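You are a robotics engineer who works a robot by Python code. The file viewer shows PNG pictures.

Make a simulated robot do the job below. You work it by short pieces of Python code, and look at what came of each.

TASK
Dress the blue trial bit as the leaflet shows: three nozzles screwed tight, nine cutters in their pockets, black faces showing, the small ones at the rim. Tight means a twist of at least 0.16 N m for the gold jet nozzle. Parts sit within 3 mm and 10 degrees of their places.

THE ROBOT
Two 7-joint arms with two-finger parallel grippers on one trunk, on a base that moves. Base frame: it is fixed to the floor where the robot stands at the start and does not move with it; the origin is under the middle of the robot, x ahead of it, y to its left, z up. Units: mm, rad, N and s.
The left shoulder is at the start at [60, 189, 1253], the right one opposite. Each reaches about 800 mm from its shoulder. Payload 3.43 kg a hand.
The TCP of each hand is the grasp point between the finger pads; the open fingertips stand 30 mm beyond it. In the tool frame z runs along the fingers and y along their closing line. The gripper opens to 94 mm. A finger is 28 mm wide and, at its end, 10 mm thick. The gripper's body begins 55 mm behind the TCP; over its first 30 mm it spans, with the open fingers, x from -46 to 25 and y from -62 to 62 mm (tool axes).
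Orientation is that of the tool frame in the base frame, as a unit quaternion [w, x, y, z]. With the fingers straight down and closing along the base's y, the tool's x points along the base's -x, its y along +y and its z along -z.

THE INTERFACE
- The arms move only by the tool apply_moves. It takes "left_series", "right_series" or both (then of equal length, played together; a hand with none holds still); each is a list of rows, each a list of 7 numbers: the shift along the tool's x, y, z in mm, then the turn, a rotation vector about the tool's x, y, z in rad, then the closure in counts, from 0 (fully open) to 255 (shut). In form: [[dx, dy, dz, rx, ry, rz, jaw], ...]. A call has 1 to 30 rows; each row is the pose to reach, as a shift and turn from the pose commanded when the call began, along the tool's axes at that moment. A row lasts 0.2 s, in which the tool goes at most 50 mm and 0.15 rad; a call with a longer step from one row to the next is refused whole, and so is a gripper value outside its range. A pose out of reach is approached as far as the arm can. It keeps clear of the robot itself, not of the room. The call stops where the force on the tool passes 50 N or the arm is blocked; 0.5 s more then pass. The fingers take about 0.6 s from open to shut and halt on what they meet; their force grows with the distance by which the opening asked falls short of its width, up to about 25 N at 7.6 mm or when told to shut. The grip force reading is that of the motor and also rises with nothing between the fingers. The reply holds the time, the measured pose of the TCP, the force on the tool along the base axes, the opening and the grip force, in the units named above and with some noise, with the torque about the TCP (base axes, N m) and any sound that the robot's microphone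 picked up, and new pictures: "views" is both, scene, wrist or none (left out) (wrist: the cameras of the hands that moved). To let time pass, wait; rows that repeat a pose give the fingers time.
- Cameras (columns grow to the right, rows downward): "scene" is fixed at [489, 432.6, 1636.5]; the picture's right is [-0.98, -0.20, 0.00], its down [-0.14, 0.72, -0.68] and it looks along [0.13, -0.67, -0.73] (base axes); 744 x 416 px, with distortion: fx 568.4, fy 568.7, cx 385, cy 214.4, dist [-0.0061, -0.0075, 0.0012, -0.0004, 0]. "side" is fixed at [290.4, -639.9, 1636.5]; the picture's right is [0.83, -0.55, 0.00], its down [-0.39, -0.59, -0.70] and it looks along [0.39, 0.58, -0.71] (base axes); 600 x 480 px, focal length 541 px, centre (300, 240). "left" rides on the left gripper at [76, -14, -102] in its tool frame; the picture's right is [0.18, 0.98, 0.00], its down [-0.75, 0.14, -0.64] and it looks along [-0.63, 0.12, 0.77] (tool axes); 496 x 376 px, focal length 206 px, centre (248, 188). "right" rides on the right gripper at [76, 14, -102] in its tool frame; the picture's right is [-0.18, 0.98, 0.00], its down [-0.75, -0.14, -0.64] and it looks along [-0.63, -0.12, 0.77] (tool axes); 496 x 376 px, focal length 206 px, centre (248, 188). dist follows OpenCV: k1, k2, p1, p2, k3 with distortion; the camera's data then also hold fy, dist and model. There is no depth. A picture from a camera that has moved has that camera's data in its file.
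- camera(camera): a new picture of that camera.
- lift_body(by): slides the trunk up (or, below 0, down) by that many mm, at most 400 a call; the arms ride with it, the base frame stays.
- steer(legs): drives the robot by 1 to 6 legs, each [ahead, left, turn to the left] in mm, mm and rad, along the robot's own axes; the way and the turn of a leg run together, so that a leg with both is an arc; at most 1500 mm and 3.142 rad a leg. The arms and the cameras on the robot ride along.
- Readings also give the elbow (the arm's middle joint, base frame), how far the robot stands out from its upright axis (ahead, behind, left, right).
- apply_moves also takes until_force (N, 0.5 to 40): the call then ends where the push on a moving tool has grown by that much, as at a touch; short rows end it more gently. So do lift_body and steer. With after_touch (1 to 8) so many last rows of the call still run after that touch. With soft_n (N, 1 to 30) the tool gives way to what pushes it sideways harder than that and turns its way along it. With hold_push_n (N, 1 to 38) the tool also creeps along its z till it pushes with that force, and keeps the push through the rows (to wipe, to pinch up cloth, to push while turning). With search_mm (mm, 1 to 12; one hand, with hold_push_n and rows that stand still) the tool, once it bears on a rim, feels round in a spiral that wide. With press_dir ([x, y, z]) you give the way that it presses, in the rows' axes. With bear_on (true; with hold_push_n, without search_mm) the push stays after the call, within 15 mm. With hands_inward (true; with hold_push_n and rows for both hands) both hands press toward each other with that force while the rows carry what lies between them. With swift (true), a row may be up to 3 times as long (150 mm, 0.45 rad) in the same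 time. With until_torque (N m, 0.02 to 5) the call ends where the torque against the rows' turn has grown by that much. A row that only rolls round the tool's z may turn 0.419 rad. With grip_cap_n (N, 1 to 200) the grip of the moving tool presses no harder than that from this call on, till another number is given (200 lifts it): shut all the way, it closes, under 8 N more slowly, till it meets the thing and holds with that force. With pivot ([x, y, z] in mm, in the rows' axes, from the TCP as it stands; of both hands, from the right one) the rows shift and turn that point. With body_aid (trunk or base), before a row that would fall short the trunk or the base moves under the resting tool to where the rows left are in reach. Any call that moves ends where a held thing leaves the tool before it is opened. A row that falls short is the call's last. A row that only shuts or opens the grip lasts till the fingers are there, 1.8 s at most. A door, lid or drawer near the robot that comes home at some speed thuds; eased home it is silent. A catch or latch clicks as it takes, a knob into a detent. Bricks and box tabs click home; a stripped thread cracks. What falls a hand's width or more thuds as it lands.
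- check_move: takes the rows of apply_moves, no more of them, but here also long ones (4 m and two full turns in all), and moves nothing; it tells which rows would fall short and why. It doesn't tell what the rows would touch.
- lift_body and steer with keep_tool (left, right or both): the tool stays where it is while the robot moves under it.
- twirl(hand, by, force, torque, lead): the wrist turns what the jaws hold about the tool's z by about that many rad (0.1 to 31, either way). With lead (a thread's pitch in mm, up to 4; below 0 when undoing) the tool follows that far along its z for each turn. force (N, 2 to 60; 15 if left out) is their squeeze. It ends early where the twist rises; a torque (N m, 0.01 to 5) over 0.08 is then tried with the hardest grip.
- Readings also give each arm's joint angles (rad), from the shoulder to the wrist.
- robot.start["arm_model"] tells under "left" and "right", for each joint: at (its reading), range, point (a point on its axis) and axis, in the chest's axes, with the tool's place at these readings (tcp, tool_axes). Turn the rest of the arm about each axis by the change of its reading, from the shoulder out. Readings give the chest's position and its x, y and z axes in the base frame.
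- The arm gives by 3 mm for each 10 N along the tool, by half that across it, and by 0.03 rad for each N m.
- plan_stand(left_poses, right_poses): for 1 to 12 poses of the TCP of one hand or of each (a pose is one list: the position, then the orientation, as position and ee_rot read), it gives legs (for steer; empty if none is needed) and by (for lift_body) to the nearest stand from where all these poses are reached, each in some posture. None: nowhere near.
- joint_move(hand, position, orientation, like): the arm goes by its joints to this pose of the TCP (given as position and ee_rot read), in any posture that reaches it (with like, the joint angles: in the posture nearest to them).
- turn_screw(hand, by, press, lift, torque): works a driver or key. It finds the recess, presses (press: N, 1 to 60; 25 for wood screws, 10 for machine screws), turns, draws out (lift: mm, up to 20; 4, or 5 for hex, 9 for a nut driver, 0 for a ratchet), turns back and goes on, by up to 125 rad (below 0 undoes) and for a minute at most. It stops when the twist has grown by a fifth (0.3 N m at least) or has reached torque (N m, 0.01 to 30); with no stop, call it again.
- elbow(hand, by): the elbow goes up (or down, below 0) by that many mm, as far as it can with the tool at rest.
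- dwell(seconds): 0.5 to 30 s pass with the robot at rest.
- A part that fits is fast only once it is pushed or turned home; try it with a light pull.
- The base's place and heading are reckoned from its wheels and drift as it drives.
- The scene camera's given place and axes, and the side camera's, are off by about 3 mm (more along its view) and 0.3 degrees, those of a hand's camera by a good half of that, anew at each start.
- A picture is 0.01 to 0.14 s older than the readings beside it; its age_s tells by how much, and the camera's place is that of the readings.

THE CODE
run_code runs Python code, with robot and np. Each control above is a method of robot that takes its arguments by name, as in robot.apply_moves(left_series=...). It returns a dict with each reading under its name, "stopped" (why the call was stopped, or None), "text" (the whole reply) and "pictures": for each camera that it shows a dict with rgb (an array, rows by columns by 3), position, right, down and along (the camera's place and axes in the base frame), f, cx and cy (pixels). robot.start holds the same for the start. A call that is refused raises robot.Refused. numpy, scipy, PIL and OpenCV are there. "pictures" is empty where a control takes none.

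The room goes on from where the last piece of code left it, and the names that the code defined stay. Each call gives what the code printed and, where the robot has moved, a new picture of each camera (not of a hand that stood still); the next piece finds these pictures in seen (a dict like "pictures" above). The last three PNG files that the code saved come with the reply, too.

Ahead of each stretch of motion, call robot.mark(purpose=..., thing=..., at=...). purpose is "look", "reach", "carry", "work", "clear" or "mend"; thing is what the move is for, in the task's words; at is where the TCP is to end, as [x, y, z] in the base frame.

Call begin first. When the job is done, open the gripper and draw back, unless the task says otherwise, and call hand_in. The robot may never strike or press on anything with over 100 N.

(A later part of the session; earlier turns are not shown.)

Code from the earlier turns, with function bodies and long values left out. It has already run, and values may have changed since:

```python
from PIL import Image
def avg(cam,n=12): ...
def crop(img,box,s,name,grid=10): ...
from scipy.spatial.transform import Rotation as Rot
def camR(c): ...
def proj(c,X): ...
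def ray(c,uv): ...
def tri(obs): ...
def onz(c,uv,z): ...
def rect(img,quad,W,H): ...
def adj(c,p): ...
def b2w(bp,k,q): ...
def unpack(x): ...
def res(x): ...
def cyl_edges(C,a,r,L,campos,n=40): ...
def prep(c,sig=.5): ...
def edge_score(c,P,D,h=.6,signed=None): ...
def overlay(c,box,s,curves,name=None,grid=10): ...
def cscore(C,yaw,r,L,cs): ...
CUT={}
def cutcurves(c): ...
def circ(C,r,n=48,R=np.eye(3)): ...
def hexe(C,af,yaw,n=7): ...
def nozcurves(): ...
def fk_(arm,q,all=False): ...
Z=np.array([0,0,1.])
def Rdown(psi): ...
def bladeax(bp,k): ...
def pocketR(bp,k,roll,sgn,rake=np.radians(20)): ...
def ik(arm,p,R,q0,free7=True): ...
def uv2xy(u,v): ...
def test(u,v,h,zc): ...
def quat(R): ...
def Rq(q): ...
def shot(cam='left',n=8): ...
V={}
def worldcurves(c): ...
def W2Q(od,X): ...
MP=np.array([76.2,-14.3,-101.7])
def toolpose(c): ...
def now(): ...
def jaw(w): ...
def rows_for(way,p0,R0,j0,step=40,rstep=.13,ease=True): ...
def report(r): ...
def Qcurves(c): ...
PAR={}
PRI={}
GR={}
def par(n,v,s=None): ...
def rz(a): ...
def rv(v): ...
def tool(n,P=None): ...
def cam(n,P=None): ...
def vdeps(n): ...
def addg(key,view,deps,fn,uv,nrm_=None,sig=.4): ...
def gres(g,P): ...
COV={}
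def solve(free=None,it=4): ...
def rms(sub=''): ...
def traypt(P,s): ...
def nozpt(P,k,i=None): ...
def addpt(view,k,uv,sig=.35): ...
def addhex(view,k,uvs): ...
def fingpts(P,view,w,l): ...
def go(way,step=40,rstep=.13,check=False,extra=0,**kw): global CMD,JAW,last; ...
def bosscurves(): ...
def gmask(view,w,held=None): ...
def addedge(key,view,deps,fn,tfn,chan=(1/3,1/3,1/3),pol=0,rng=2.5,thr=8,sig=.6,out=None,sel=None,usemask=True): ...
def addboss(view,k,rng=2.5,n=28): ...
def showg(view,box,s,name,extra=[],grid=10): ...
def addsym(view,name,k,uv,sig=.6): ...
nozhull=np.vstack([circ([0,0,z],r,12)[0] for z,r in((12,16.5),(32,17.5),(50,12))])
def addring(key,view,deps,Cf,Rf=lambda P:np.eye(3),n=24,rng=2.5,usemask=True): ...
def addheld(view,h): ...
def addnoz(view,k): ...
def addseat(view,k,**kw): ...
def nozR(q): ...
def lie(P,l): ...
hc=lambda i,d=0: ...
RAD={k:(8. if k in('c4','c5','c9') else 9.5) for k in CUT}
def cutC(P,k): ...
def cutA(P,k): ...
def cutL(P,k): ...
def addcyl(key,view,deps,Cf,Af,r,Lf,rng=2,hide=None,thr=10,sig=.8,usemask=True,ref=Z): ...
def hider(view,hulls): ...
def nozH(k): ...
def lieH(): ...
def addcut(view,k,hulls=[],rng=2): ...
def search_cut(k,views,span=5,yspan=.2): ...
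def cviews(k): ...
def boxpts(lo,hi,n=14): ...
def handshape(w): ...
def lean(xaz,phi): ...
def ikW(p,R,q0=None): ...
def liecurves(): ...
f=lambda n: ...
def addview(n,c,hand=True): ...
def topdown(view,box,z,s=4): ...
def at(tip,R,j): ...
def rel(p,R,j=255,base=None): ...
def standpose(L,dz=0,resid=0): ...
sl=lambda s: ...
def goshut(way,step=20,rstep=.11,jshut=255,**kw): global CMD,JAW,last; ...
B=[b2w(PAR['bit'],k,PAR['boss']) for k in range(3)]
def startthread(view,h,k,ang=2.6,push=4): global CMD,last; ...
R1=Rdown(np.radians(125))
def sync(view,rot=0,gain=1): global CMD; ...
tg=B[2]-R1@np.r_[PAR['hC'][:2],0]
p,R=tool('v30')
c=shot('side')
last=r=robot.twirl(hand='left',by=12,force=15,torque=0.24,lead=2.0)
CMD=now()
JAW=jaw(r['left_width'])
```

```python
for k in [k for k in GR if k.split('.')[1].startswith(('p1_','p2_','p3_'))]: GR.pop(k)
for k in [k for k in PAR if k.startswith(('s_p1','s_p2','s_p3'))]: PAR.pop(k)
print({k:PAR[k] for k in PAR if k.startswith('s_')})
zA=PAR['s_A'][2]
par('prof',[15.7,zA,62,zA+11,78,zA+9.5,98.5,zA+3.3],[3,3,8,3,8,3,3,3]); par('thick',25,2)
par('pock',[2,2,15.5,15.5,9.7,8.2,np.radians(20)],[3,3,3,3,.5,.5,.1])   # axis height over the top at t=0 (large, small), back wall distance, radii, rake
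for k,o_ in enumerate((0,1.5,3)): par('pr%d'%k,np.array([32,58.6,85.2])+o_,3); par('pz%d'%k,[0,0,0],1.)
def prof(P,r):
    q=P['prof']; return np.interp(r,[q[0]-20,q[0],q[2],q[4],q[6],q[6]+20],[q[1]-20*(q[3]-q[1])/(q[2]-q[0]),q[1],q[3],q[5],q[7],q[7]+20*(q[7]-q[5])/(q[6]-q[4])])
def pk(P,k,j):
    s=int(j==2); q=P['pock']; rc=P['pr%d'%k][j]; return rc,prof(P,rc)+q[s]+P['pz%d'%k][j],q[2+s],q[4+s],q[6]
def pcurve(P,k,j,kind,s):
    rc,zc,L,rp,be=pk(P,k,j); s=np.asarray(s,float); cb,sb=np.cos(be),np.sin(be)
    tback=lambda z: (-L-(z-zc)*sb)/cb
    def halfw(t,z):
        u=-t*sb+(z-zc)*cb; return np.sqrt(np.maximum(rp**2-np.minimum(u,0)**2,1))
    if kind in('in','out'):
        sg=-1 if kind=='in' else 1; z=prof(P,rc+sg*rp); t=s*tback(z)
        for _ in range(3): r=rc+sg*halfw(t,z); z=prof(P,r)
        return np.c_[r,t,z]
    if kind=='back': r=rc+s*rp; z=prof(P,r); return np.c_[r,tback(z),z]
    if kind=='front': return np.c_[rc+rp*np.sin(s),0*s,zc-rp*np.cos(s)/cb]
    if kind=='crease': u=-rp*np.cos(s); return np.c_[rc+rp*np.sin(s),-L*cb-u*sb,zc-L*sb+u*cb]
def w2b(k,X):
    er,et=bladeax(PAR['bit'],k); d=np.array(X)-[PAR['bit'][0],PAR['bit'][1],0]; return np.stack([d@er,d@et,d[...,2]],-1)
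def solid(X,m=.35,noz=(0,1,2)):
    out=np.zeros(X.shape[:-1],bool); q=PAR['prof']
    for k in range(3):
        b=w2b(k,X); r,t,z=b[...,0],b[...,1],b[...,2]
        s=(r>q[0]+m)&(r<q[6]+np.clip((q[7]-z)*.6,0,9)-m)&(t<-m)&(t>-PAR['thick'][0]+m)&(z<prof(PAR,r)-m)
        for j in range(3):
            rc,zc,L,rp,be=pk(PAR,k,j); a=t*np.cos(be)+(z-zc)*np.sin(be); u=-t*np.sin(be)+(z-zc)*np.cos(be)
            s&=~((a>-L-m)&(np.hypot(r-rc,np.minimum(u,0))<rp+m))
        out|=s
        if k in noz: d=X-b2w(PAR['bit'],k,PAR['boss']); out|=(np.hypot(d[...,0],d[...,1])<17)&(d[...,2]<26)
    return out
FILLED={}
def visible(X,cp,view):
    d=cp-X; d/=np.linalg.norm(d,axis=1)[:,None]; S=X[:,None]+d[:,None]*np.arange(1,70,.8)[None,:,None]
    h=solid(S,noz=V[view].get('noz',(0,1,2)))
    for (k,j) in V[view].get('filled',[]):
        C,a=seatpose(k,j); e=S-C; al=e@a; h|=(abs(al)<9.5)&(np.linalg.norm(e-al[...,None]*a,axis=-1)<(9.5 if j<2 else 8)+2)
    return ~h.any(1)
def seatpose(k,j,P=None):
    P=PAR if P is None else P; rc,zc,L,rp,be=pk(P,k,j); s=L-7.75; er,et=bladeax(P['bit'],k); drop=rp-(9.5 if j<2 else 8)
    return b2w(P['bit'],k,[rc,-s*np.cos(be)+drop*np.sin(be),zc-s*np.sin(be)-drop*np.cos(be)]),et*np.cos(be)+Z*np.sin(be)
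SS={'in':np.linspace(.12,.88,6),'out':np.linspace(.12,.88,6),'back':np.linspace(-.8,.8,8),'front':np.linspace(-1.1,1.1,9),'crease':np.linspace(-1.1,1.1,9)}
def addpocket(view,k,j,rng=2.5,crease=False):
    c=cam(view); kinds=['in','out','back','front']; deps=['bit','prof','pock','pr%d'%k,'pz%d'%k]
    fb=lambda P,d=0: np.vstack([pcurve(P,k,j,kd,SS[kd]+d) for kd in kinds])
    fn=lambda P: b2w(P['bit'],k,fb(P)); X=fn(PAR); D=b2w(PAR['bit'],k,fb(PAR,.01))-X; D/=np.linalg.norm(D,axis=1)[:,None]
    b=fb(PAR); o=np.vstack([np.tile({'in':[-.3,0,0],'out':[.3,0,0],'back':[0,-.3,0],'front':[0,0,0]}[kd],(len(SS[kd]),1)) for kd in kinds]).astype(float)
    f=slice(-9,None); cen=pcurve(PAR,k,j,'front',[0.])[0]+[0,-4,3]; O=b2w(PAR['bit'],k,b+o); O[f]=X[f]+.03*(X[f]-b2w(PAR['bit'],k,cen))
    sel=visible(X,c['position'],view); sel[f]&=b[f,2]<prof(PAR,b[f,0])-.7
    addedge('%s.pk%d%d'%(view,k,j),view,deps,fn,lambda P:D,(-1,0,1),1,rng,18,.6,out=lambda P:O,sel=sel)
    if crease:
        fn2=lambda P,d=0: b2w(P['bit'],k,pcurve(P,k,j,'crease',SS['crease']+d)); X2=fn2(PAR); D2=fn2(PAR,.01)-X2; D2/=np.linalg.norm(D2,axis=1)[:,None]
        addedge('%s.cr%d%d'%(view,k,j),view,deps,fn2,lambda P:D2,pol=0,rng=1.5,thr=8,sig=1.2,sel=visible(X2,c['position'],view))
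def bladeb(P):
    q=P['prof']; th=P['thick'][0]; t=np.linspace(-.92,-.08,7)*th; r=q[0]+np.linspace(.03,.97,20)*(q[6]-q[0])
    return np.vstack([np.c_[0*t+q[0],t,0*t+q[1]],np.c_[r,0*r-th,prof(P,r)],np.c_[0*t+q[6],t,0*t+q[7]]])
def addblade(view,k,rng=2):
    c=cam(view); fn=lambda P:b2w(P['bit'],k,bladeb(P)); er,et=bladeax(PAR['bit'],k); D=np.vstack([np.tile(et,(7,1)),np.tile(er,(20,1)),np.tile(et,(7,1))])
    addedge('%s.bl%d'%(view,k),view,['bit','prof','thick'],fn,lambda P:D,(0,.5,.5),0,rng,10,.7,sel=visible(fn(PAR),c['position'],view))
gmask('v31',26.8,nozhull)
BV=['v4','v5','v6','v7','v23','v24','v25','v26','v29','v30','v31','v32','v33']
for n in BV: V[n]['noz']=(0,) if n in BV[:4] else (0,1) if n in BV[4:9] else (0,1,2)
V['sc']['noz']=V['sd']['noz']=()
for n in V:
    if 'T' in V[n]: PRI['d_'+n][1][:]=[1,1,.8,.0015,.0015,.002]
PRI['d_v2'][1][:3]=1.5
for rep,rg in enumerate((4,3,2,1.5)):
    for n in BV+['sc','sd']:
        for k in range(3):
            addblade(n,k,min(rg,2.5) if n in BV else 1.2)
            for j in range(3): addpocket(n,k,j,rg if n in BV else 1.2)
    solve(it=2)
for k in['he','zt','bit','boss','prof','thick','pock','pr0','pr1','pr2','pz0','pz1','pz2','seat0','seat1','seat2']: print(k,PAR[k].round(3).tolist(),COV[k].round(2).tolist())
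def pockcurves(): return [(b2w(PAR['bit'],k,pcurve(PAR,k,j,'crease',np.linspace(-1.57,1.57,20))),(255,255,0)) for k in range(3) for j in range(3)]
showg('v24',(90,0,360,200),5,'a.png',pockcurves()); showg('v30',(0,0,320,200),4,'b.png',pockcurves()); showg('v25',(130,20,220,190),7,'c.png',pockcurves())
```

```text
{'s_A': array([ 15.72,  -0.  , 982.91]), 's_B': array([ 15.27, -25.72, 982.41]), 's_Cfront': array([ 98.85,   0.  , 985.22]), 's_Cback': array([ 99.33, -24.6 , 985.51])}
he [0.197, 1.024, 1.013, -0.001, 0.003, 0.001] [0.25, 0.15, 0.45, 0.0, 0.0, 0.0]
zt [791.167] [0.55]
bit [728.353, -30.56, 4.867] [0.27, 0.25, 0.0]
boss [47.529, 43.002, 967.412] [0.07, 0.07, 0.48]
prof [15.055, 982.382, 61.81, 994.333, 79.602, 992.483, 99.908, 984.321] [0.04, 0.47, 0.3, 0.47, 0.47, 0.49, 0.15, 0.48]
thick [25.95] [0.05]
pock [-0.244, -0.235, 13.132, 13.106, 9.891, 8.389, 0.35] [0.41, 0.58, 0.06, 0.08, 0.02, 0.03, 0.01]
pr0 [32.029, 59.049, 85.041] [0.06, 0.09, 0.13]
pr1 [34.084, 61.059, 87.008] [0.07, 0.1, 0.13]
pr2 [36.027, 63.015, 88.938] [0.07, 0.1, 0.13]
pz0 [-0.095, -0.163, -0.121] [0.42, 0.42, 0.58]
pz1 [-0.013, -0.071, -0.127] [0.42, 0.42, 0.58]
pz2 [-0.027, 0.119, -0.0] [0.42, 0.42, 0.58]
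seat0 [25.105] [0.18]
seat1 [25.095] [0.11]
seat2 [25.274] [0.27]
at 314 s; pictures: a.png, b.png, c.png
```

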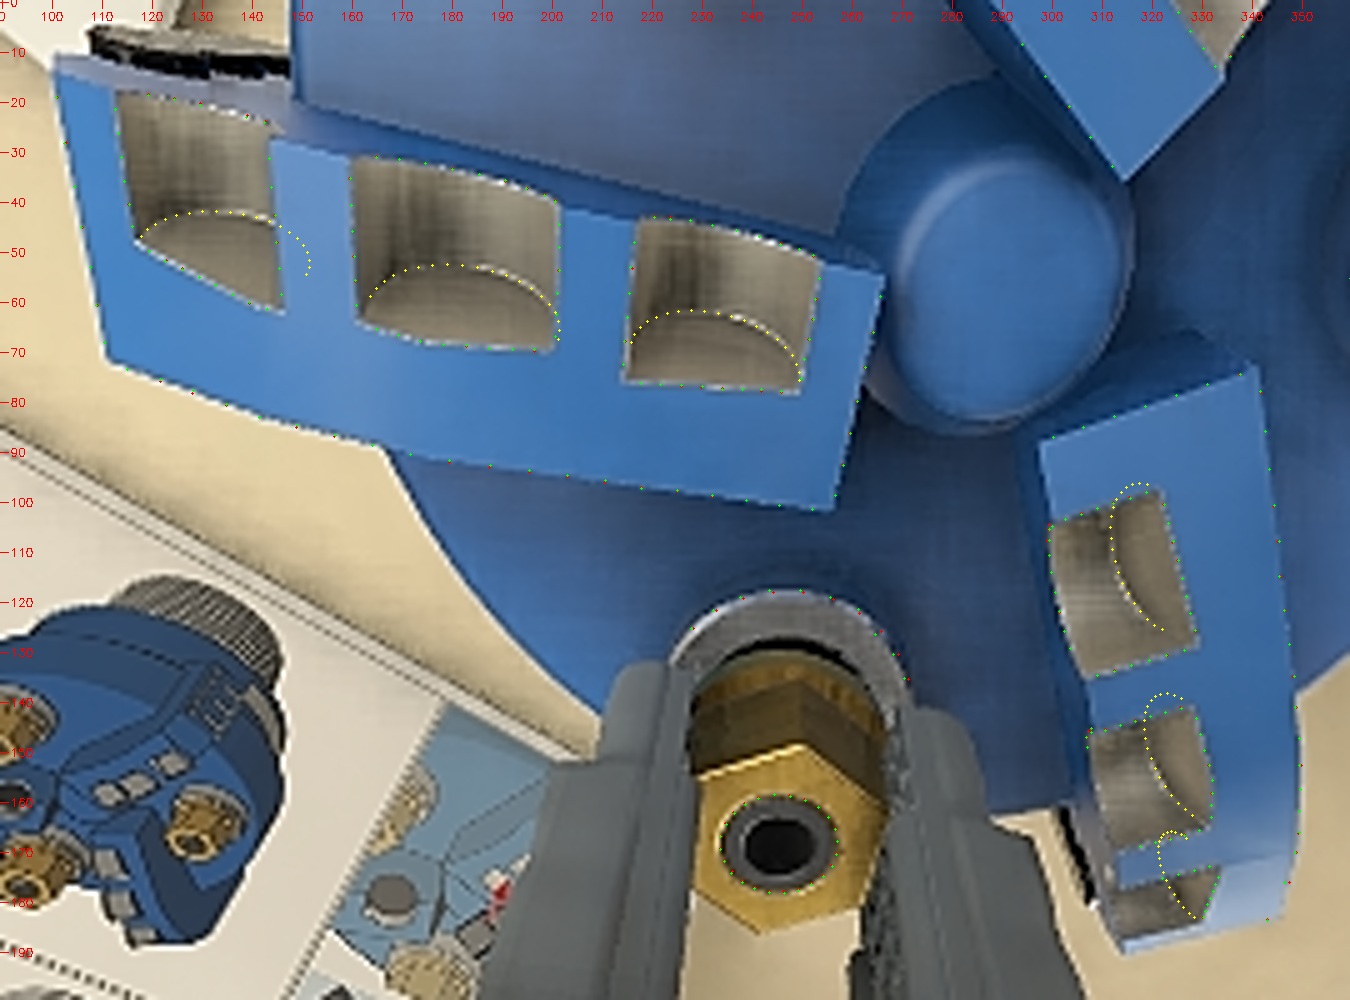

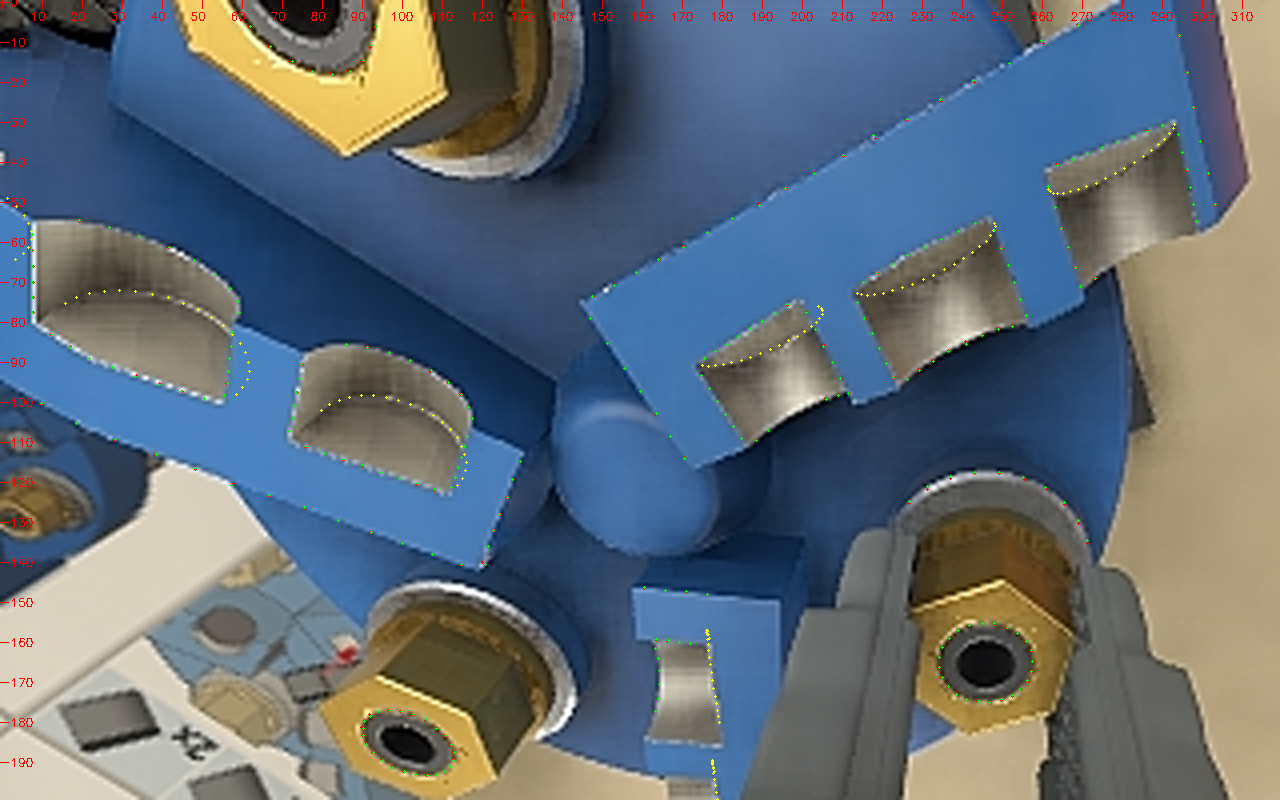

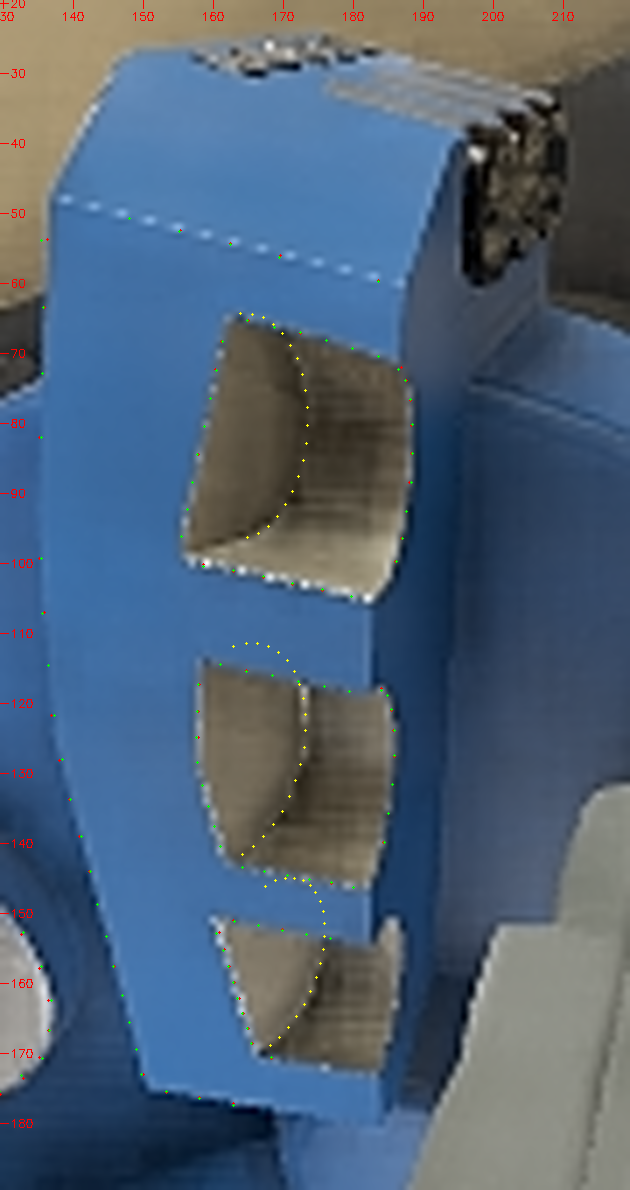

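```python
for k in range(3): PRI['pz%d'%k][1][:]=.05
solve(it=2); print(PAR['pock'],PAR['prof'])
PLAN=[('c1',0,0,-1),('c6',0,1,-1),('c4',0,2,-1),('c7',1,0,-1),('c8',1,1,-1),('c9',1,2,-1),('c3',2,0,1),('c2',2,1,1),('c5',2,2,1)]
ROLL=[-14.,-2.,19.]; DEPTH=5.
def pickpose(c,sgn):
    R=Rdown(PAR[c][2]+(np.pi if sgn<0 else 0)); return cutC(PAR,c)+[0,0,RAD[c]-DEPTH+30],R
def fingerpts(w,th=10.):
    return np.array([[x,s*(w/2+y),30] for s in(-1,1) for x in np.linspace(-14,14,15) for y in np.linspace(0,th,6)])
def clearance(k,p,R,w):
    b=w2b(k,p+fingerpts(w)@R.T); m=(b[:,1]<0)&(b[:,1]>-PAR['thick'][0]-.3)&(b[:,0]>PAR['prof'][0])&(b[:,0]<PAR['prof'][6])
    return (b[m,2]-prof(PAR,b[m,0])).min()
def placepose(k,j,sgn,h,clear=.3,w=15.5,land=.4):
    "pose at which the back finger is just over the blade; h: cutter centre in the tool"
    R=pocketR(PAR['bit'],k,np.radians(ROLL[j]),sgn,PAR['pock'][6]); C,a=seatpose(k,j); C=C+a*land; d=5
    for _ in range(6): p=C+Z*d-R@h; d-=clearance(k,p,R,w)-clear
    return C+Z*d-R@h,R,d
for c_,k,j,sg in PLAN:
    p,R=pickpose(c_,sg); h=np.array([0,0,30+RAD[c_]-DEPTH]); p2,R2,d=placepose(k,j,sg,h)
    a,b=ikW(p,R),ikW(p2,R2); print(c_,k,j,'drop %.1f'%d,p2,'pick',a[0],'%.1f %.2f'%a[1:],'place',b[0],'%.1f %.2f'%b[1:])
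```

```text
[-0.3  -0.32 13.13 13.11  9.89  8.39  0.35] [ 15.05 982.39  62.03 994.39  79.72 992.44  99.91 984.33]
c1 0 0 drop 4.7 [ 747.83  -51.5  1020.47] pick [-0.13  1.21  0.79  1.23  0.01 -0.1  -0.66] 0.0 0.87 place [ 1.29  1.09  0.01  1.91  0.53  0.53 -1.99] 0.0 0.43
c6 0 1 drop 5.1 [ 753.42  -85.19 1028.71] pick [ 0.14  1.35  0.59  1.01 -0.01  0.19 -0.57] 0.0 0.77 place [ 1.09  0.94  0.25  1.73  0.22  0.57 -1.52] 0.0 0.39
c4 0 2 drop 6.2 [ 758.12 -122.87 1023.39] pick [ 0.19  1.3   0.67  1.1  -0.02  0.07  1.47] 0.0 0.89 place [ 0.82  1.21 -0.11  1.74 -0.18  0.77 -0.96] 0.0 0.19
c7 1 0 drop 4.7 [ 738.35   -1.93 1020.99] pick [ 0.23  1.43  0.49  0.96 -0.01  0.26  2.14] 0.0 0.70 place [ 1.41  0.41  1.07  1.8  -0.38 -0.55  0.86] 0.0 0.59
c8 1 1 drop 4.6 [ 764.71   19.74 1028.77] pick [ 0.48  1.35  0.56  1.09 -0.01  0.14  0.32] 0.0 0.82 place [ 1.54  0.6   0.73  1.79 -1.19 -0.34  1.53] 0.0 0.72
c9 1 2 drop 6.3 [ 794.94   42.61 1022.74] pick [ 0.57  1.38  0.47  1.29  0.64 -0.    2.11] 0.0 0.89 place [ 1.61  1.14 -0.01  1.78 -2.41 -0.63  2.65] 0.0 0.35
c3 2 0 drop 4.7 [ 696.75  -35.51 1021.49] pick [ 0.2   1.21  0.8   1.21  0.02 -0.08  0.94] 0.0 0.86 place [ 0.88  0.73  0.58  1.87  2.04 -0.4  -2.05] 0.0 0.69
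c2 2 1 drop 4.5 [ 664.8   -23.52 1028.84] pick [ 0.07  1.16  0.91  1.28  0.01 -0.21  1.44] 0.0 0.75 place [ 0.89  0.39  1.01  1.9   1.17 -0.38 -1.22] 0.0 0.65
c5 2 2 drop 6.5 [ 629.9    -8.79 1022.12] pick [ 0.31  1.3   0.67  1.1  -0.02  0.07  0.12] 0.0 0.89 place [ 1.03  0.45  1.22  2.06  0.3  -1.01 -0.49] 0.0 0.44
at 314 s; pictures: none, as the robot has not moved
```

```python
ONTRAY=set(CUT); FILL=[]; NV=[40]
def newview(w,held=None):
    NV[0]+=1; n='v%d'%NV[0]; addview(n,shot(n=6)); PRI['d_'+n][1][:]=[1.2,1.2,1.,.0015,.0015,.002]; V[n]['filled']=list(FILL); gmask(n,w,held); return n
def slerp(Ra,Rb,s): return Ra@rv(Rot.from_matrix(Ra.T@Rb).as_rotvec()*s)
def cutH(k): 
    return cyl_edges(cutC(PAR,k),cutA(PAR,k),RAD[k],15.5,cutC(PAR,k)+cutA(PAR,k)*.1+[0,0,500])[0]
def addtray(view,rng=2):
    for i,(a,b) in enumerate(((( -1,-1),(1,-1)),((1,-1),(1,1)),((1,1),(-1,1)),((-1,1),(-1,-1)))):
        s=np.linspace(a,b,30)[1:-1]; fn=lambda P,s=s: traypt(P,s); X=fn(PAR); D=np.tile((X[1]-X[0])/np.linalg.norm(X[1]-X[0]),(len(X),1)); O=traypt(PAR,s*1.002)
        addedge('%s.tray%d'%(view,i),view,['tray','zt'],fn,lambda P,D=D:D,(0,0,1),-1,rng,14,1.,out=lambda P,O=O:O)
def fittray(n,c):
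    for rg in(4,2.5,1.5):
        for k in ONTRAY: addcut(n,k,[],rg)
        addtray(n,rg); solve(['d_'+n]+([c] if rg<3 else []),2)
    print('  ',n,'d',PAR['d_'+n][:3],'sd',COV['d_'+n][:3],c,PAR[c]); 
def hover_pick(c,sg,via,step=38):
    p,R=pickpose(c,sg); robot.mark(purpose='reach',thing='cutter',at=list(map(float,p)))
    R0=CMD[1]; way=[(q_,slerp(R0,R,s),j) for q_,s,j in via]+[(p+[0,0,60],R,jaw(26)),(p+[0,0,24],R,jaw(26))]
    return way
way=hover_pick('c1',-1,[(CMD[0]+[0,0,42],0,JAW),(np.array([672,-70,1055.]),.25,jaw(26)),(np.array([632,-168,1040.]),.55,jaw(26)),(np.array([540,-285,940.]),.9,jaw(26))])
go(way,step=38,check=True); go(way,step=38,extra=1)
n=newview(26); fittray(n,'c1'); rms(n); showg(n,(60,0,440,235),3,'a.png')
```

```text
15 every row is in reach
stop: None | p [ 513.03 -307.29  856.97] psi -22.2 z [-0.001, 0.005, -1.0] w 25.7 gf 0.0 F [0.3, 0.2, -0.5] T [0.01, -0.01, -0.02] q [-0.12, 0.99, 1.114, 1.044, -0.108, -0.003, -0.548] chest z 1355.3
    left joints allow a turn about the tool's z of: [5.061, -6.283]
    err [-0.01  0.81 -2.19] [0.26 0.06 0.15]
   v41 d [ 0.22 -0.12  0.15] sd [0.09 0.11 0.2 ] c1 [ 513.05 -308.11    2.76]
v41.c1:0.39 v41.c2:0.48 v41.c4:0.28 v41.c3:0.40 v41.c7:0.44 v41.c6:0.33 v41.c5:0.41 v41.tray0:0.29 v41.tray1:0.34 v41.tray3:0.51
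at 318 s; pictures: scene, left, side, a.png
```

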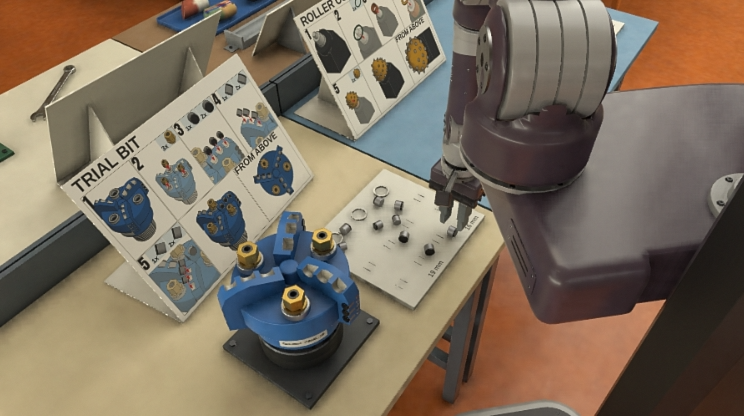

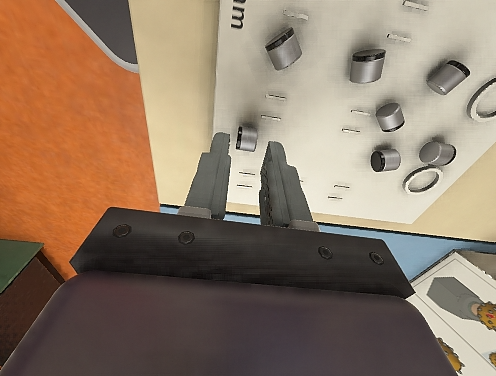

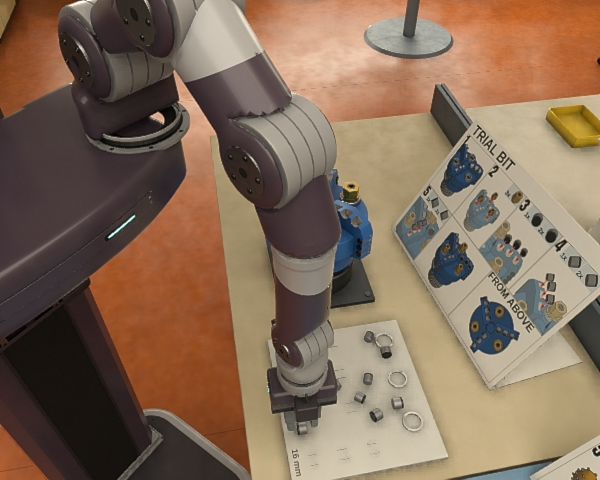

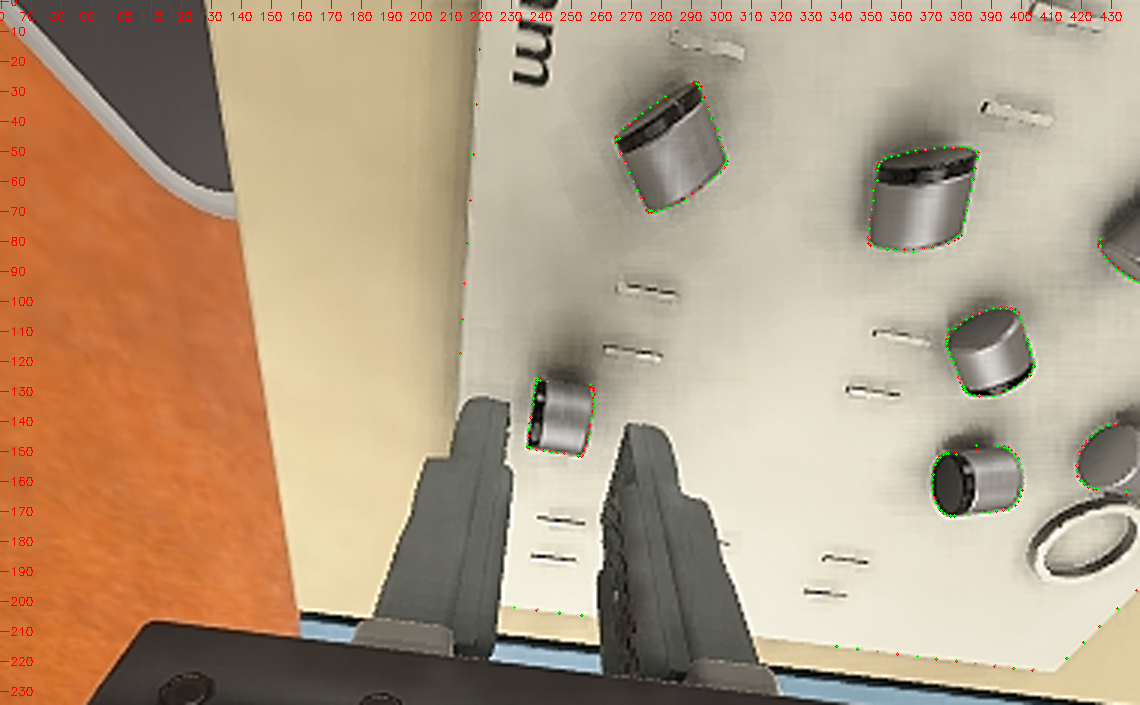

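```python
def heldhull(c,h=None):
    h=np.array([0,0,30+RAD[c]-DEPTH]) if h is None else h
    return np.vstack([circ(h+[0,y,0],RAD[c]+1,14,rv([np.pi/2,0,0]))[0] for y in(-9,9)])
def addheldcut(n,c,rng=2,pol=1):
    hk='h'+c; r=RAD[c]; cp=MP+PAR['he'][:3]; h=PAR[hk]; v=cp-h; v[1]=0; d=np.linalg.norm(v); v/=d; w=np.array([v[2],0,-v[0]])
    ys=np.linspace(-5,5,9); L=[];O=[]
    for s in(1,-1):
        nn=v*r/d+s*w*np.sqrt(1-(r/d)**2); L+= [r*nn+[0,y,0] for y in ys]
    L=np.array(L); fn=lambda P,s=1: tool(n,P)[0]+(P[hk]+L*[s,1,s])@tool(n,P)[1].T
    addedge(n+'.'+hk,n,[hk],fn,lambda P:np.tile(tool(n,P)[1][:,1],(len(L),1)),pol=pol,rng=rng,thr=8,sig=.8,out=lambda P:fn(P,1.03),usemask=False)
def grab(c,sg,n):
    sync(n,.4,.9); p,R=pickpose(c,sg)
    goshut([(p+[0,0,12],R,jaw(26)),(p,R,jaw(25))],step=12)
    m=newview(last['left_width'],heldhull(c)); ONTRAY.discard(c)
    for rg in(3,1.5):
        for k in ONTRAY: addcut(m,k,[],rg)
        addtray(m,rg); solve(['d_'+m],2)
    p,R=tool(m); h=R.T@(cutC(PAR,c)-p); print('  from the tray',h,'sd',COV['d_'+m][:3]); par('h'+c,[h[0],0,h[2]],[1.5,.05,.4])
    for rg in(3,1.5): addheldcut(m,c,rg); solve(['h'+c],2)
    print('  in hand',PAR['h'+c],'width',last['left_width']); showg(m,(205,105,295,185),9,'a.png',grid=5); return m
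m=grab('c1',-1,n)
```

```text
sync [ 0.21  0.7  -2.04] [0.22 0.07 0.09]
stop: None | p [ 512.9  -306.97  835.69] psi -22.3 z [0.0, -0.001, -1.0] w 14.9 gf 24.8 F [-0.9, -0.6, 0.4] T [0.03, 0.02, 0.0] q [-0.122, 1.086, 1.096, 0.967, -0.108, -0.009, -0.548] chest z 1355.3
    left joints allow a turn about the tool's z of: [5.061, -6.283]
  from the tray [-0.52  0.18 34.31] sd [0.08 0.1  0.21]
  in hand [-0.66 -0.   34.3 ] width 14.9
at 320 s; pictures: scene, left, side, a.png
```

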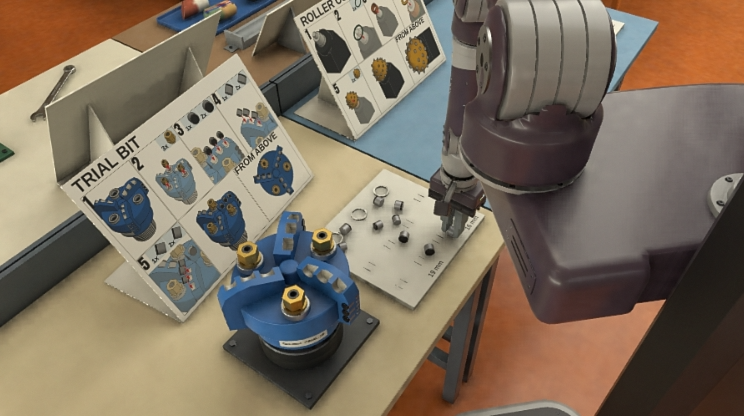

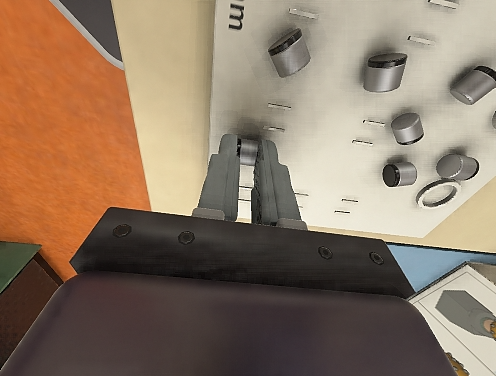

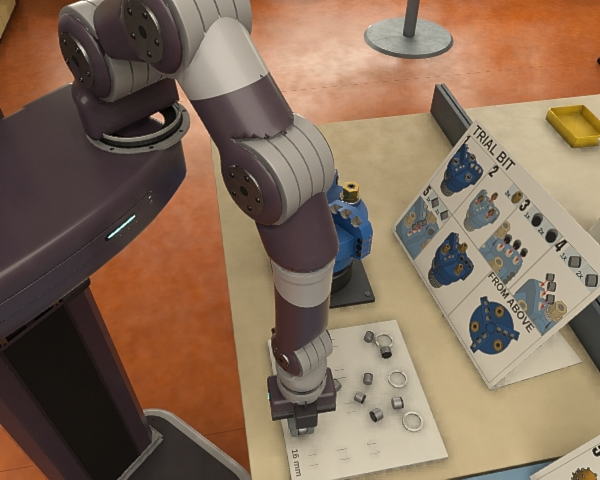

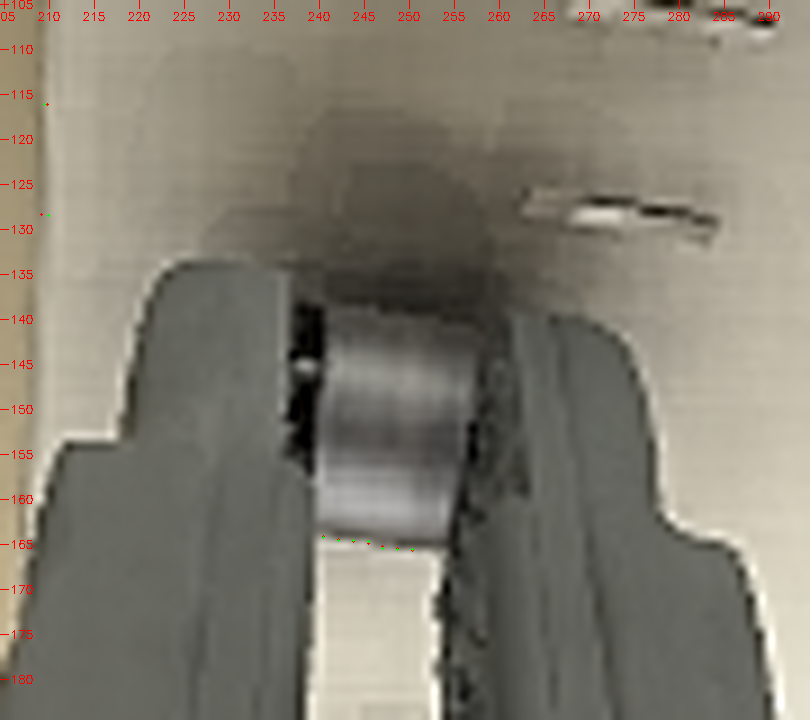

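```python
def upvec(k): er,et=bladeax(PAR['bit'],k); be=PAR['pock'][6]; return -np.sin(be)*et+np.cos(be)*Z
def fitbit(n,free=[]):
    for rg in(5,3,1.5):
        for k in range(3):
            addblade(n,k,min(rg,3)); addseat(n,k,rng=min(rg,4))
            for j in range(3):
                if (k,j) not in V[n]['filled']: addpocket(n,k,j,rg)
        solve(['d_'+n],2)
    gs=[g for g in GR.values() if g['view']==n]; e=np.concatenate([gres(g,PAR)*g['sig'] for g in gs])
    print('  ',n,'edges',len(e),'median px %.2f'%np.median(abs(e)),'d',PAR['d_'+n][:3],'sd',COV['d_'+n][:3])
def inpocket(n,c,k,j):
    p,R=tool(n); C,a=seatpose(k,j); er,et=bladeax(PAR['bit'],k); e=p+R@PAR['h'+c]-C
    print('  cutter from its seat: radial %.2f, along axis %.2f, up %.2f; finger over blade %.2f; axis off %.1f deg'%(e@er,e@a,e@upvec(k),clearance(k,p,R,15.5),np.degrees(np.arccos(abs(R[:,1]@a)))))
    return e
def heldcurves(n,c):
    p,R=tool(n); return [(cyl_edges(p+R@PAR['h'+c],R[:,1],RAD[c],15.2,cam(n)['position'])[0],(255,255,0))]
def carry(c,k,j,sg,via,step=28,check=False):
    p2,R2,d=placepose(k,j,sg,PAR['h'+c]); u=upvec(k); p,R0=CMD
    way=[(p+[0,0,26],R0,255)]+[(np.array(q_,float),slerp(R0,R2,s),255) for q_,s in via]+[(p2+u*42,R2,255),(p2+u*17,R2,255)]
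    t=robot.check_move(left_series=rows_for(way,p,R0,255,step,.12))['text']; print(t)
    if check or 'every row' not in t: return
    robot.mark(purpose='carry',thing='cutter',at=list(map(float,p2)))
    r=go(way,step=step,rstep=.12,extra=1)
    n=newview(last['left_width'],heldhull(c))
    if r['stopped']: return n
    fitbit(n); h0=PAR['h'+c].copy()
    for rg in(2,1.2): addheldcut(n,c,rg,0); solve(['h'+c],2)
    print('  in hand',h0,'->',PAR['h'+c]); inpocket(n,c,k,j); showg(n,(110,0,400,235),4,'a.png',heldcurves(n,c)); return n
n=carry('c1',0,0,-1,[((570,-275,950),.2),((672,-185,1052),.65),((728,-105,1068),.92)])
```

```text
every row is in reach
stop: None | p [ 752.55  -50.12 1036.8 ] psi 8.9 z [-0.291, -0.29, -0.912] w 14.9 gf 24.8 F [0.2, 0.1, -1.2] T [0.01, 0.0, 0.04] q [1.292, 1.147, -0.194, 2.016, -2.641, -0.567, 1.182] chest z 1355.3
    left joints allow a turn about the tool's z of: [4.189, -1.745]
    err [-0.83 -0.09  0.51] [ 0.01 -0.05  0.03]
   v43 edges 269 median px 0.12 d [ 0.79 -0.    1.09] sd [0.07 0.07 0.09]
  in hand [-0.66 -0.   34.3 ] -> [-0.73  0.   34.32]
  cutter from its seat: radial 0.21, along axis 2.62, up 23.07; finger over blade 18.91; axis off 0.1 deg
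at 325 s; pictures: scene, left, side, a.png
```

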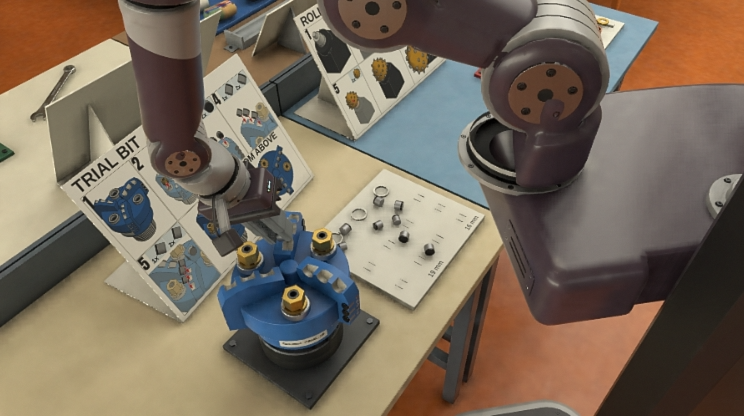

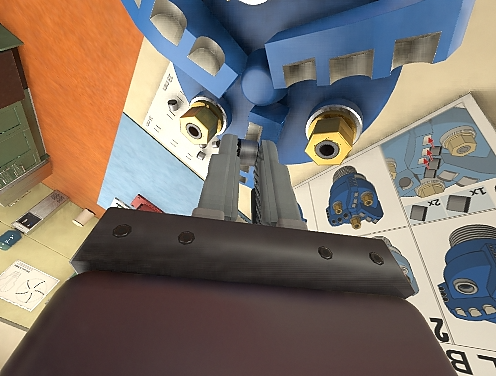

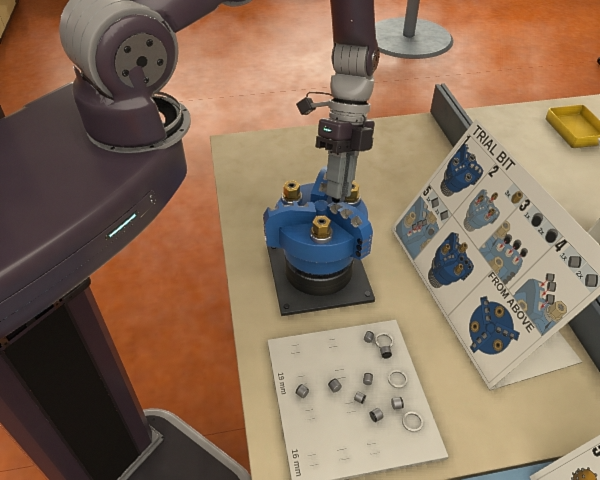

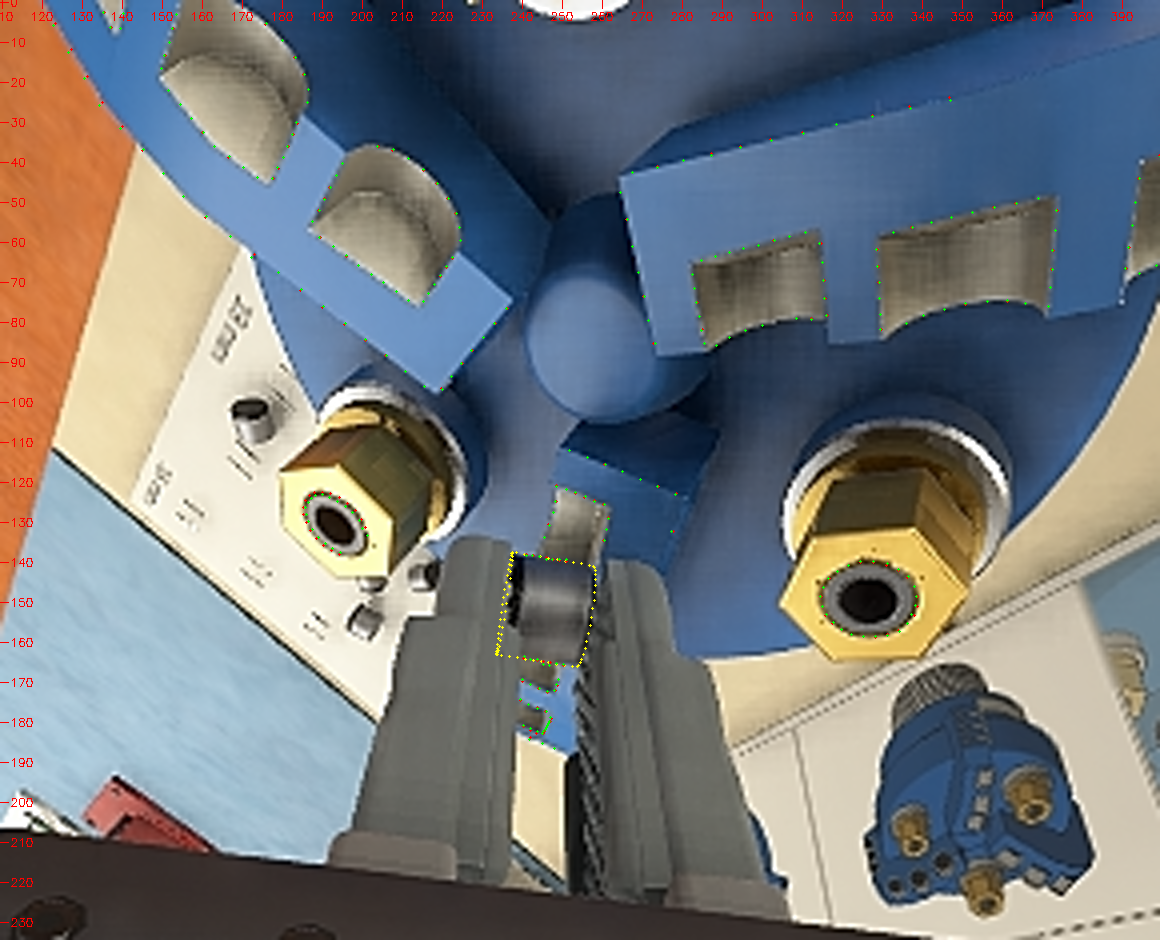

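```python
def lower(c,k,j,sg,n,gain=.9,clear=.2):
    sync(n,.4,gain); p2,R2,d=placepose(k,j,sg,PAR['h'+c],clear=clear,land=.25); u=upvec(k)
    r=go([(p2+u*11,R2,255),(p2,R2,255)],step=3,until_force=3,extra=1)
    m=newview(last['left_width'],heldhull(c)); fitbit(m); h0=PAR['h'+c].copy()
    e=inpocket(m,c,k,j); showg(m,(190,90,310,200),8,'a.png',heldcurves(m,c),5); return m,e
m,e=lower('c1',0,0,-1,n)
s_=shot('side'); crop(s_['f32'],(310,175,375,235),14,'b.png',5);
```

```text
sync [-0.04 -0.09  1.61] [-0.09 -0.11  0.01]
stop: stopped in row 9 (left hand): the force on the tool changed by as much as was asked; the commanded pose now lies on the row's line, as far along as the tool got | p [ 749.54  -50.19 1021.62] psi 8.8 z [-0.291, -0.292, -0.911] w 14.9 gf 24.8 F [-0.6, 0.1, -0.8] T [0.01, 0.01, 0.0] q [1.293, 1.185, -0.175, 1.997, -2.609, -0.534, 1.145] chest z 1355.3
    left joints allow a turn about the tool's z of: [4.014, -1.745]
    stopped in row 9 (left hand): the force on the tool changed by as much as was asked; the commanded pose now lies on the row's line, as far along as the tool got
   v44 edges 268 median px 0.13 d [-1.03 -0.08 -1.05] sd [0.05 0.05 0.07]
  cutter from its seat: radial -0.32, along axis 1.21, up 5.17; finger over blade 0.74; axis off 0.0 deg
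at 327 s; pictures: scene, left, side, a.png, b.png
```

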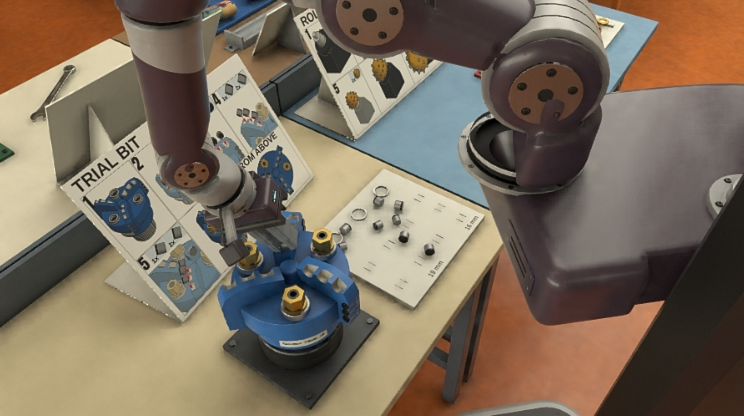

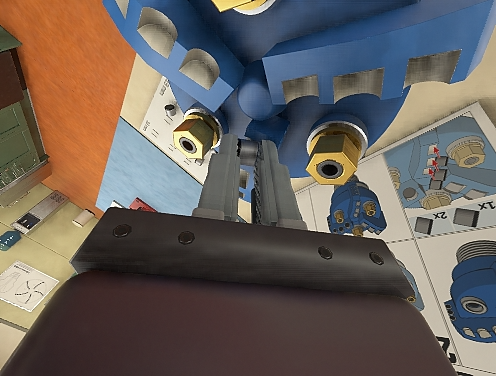

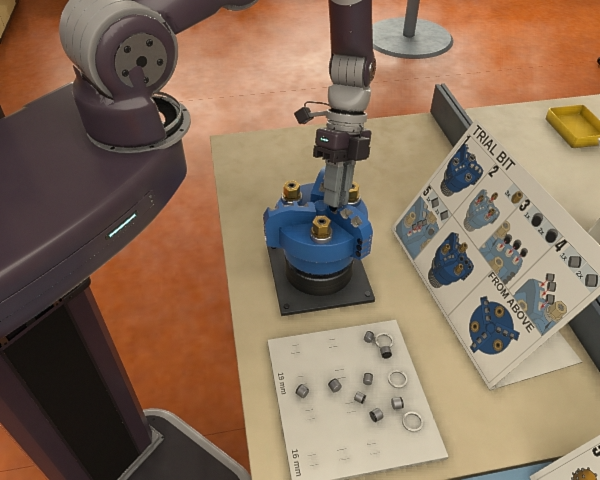

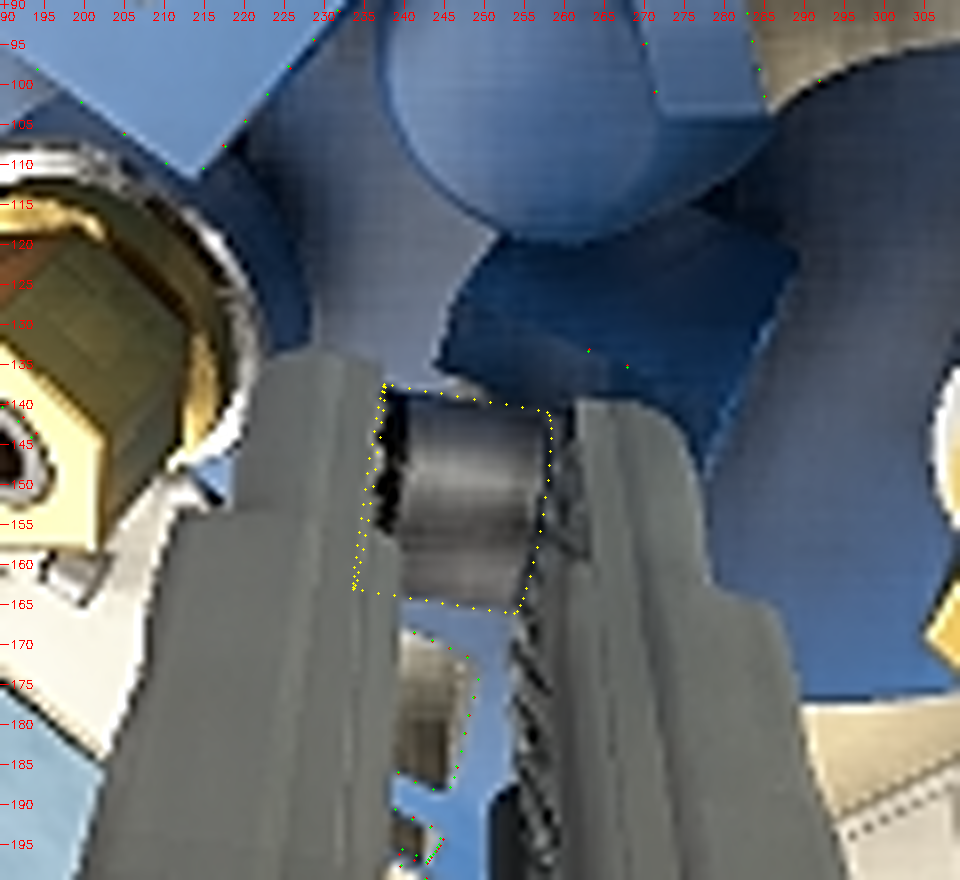

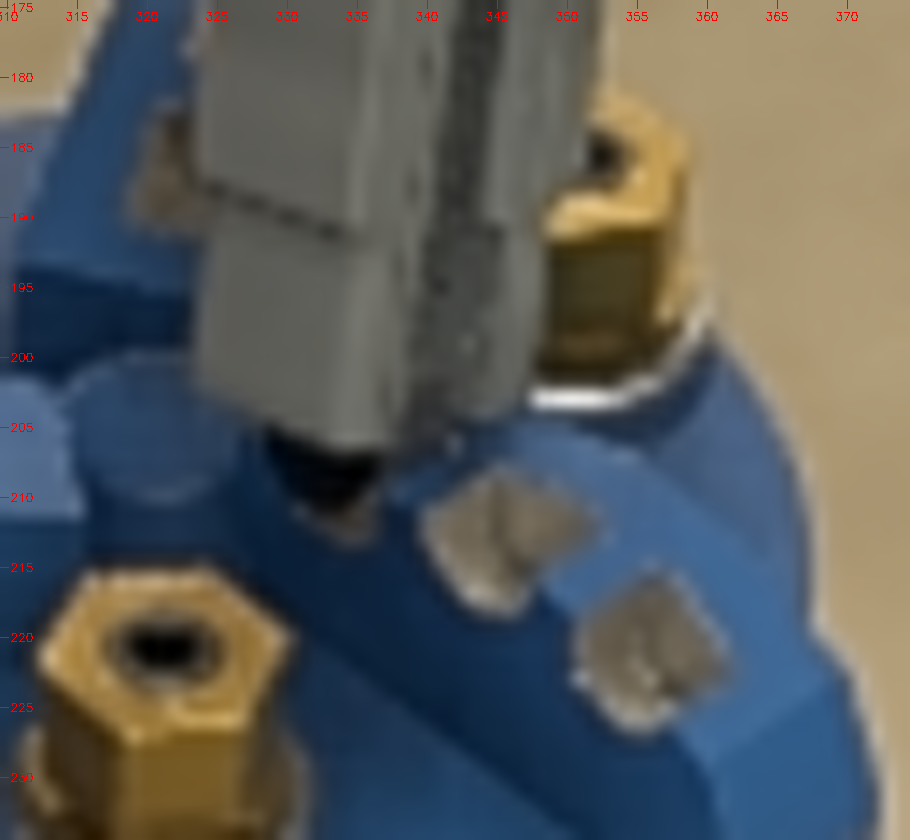

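```python
def seatcurves(n,k,j,e=np.zeros(3)):
    C,a=seatpose(k,j); return [(cyl_edges(C-a*.25+e,a,9.5 if j<2 else 8,15,cam(n)['position'])[0],(255,255,0))]
def release(c,k,j):
    robot.mark(purpose='clear',thing='cutter',at=list(map(float,CMD[0])))
    go([(CMD[0],CMD[1],jaw(21))]); FILL.append((k,j))
    m=newview(last['left_width']); fitbit(m)
    a=crop(V[m]['f32'],(205,100,295,190),7,None,5); b=overlay(cam(m),(205,100,295,190),7,seatcurves(m,k,j),None,5); Image.fromarray(np.hstack([a,b])).save('a.png'); return m
m=release('c1',0,0)
V['sdx']=dict(shot('side'),fix='sd'); overlay(cam('sdx'),(310,175,375,235),14,[],'b.png',5);
```

```text
stop: None | p [ 747.63  -51.52 1020.72] psi 8.8 z [-0.294, -0.291, -0.911] w 20.7 gf 0.1 F [-2.5, 0.2, 3.0] T [-0.03, 0.06, -0.02] q [1.293, 1.185, -0.175, 1.997, -2.613, -0.538, 1.148] chest z 1355.4
    left joints allow a turn about the tool's z of: [4.014, -1.745]
    err [-1.91 -1.33 -0.89] [ 0.05  0.16 -0.11]
   v45 edges 275 median px 0.12 d [0.26 1.27 0.61] sd [0.05 0.05 0.07]
at 328 s; pictures: scene, left, side, a.png, b.png
```

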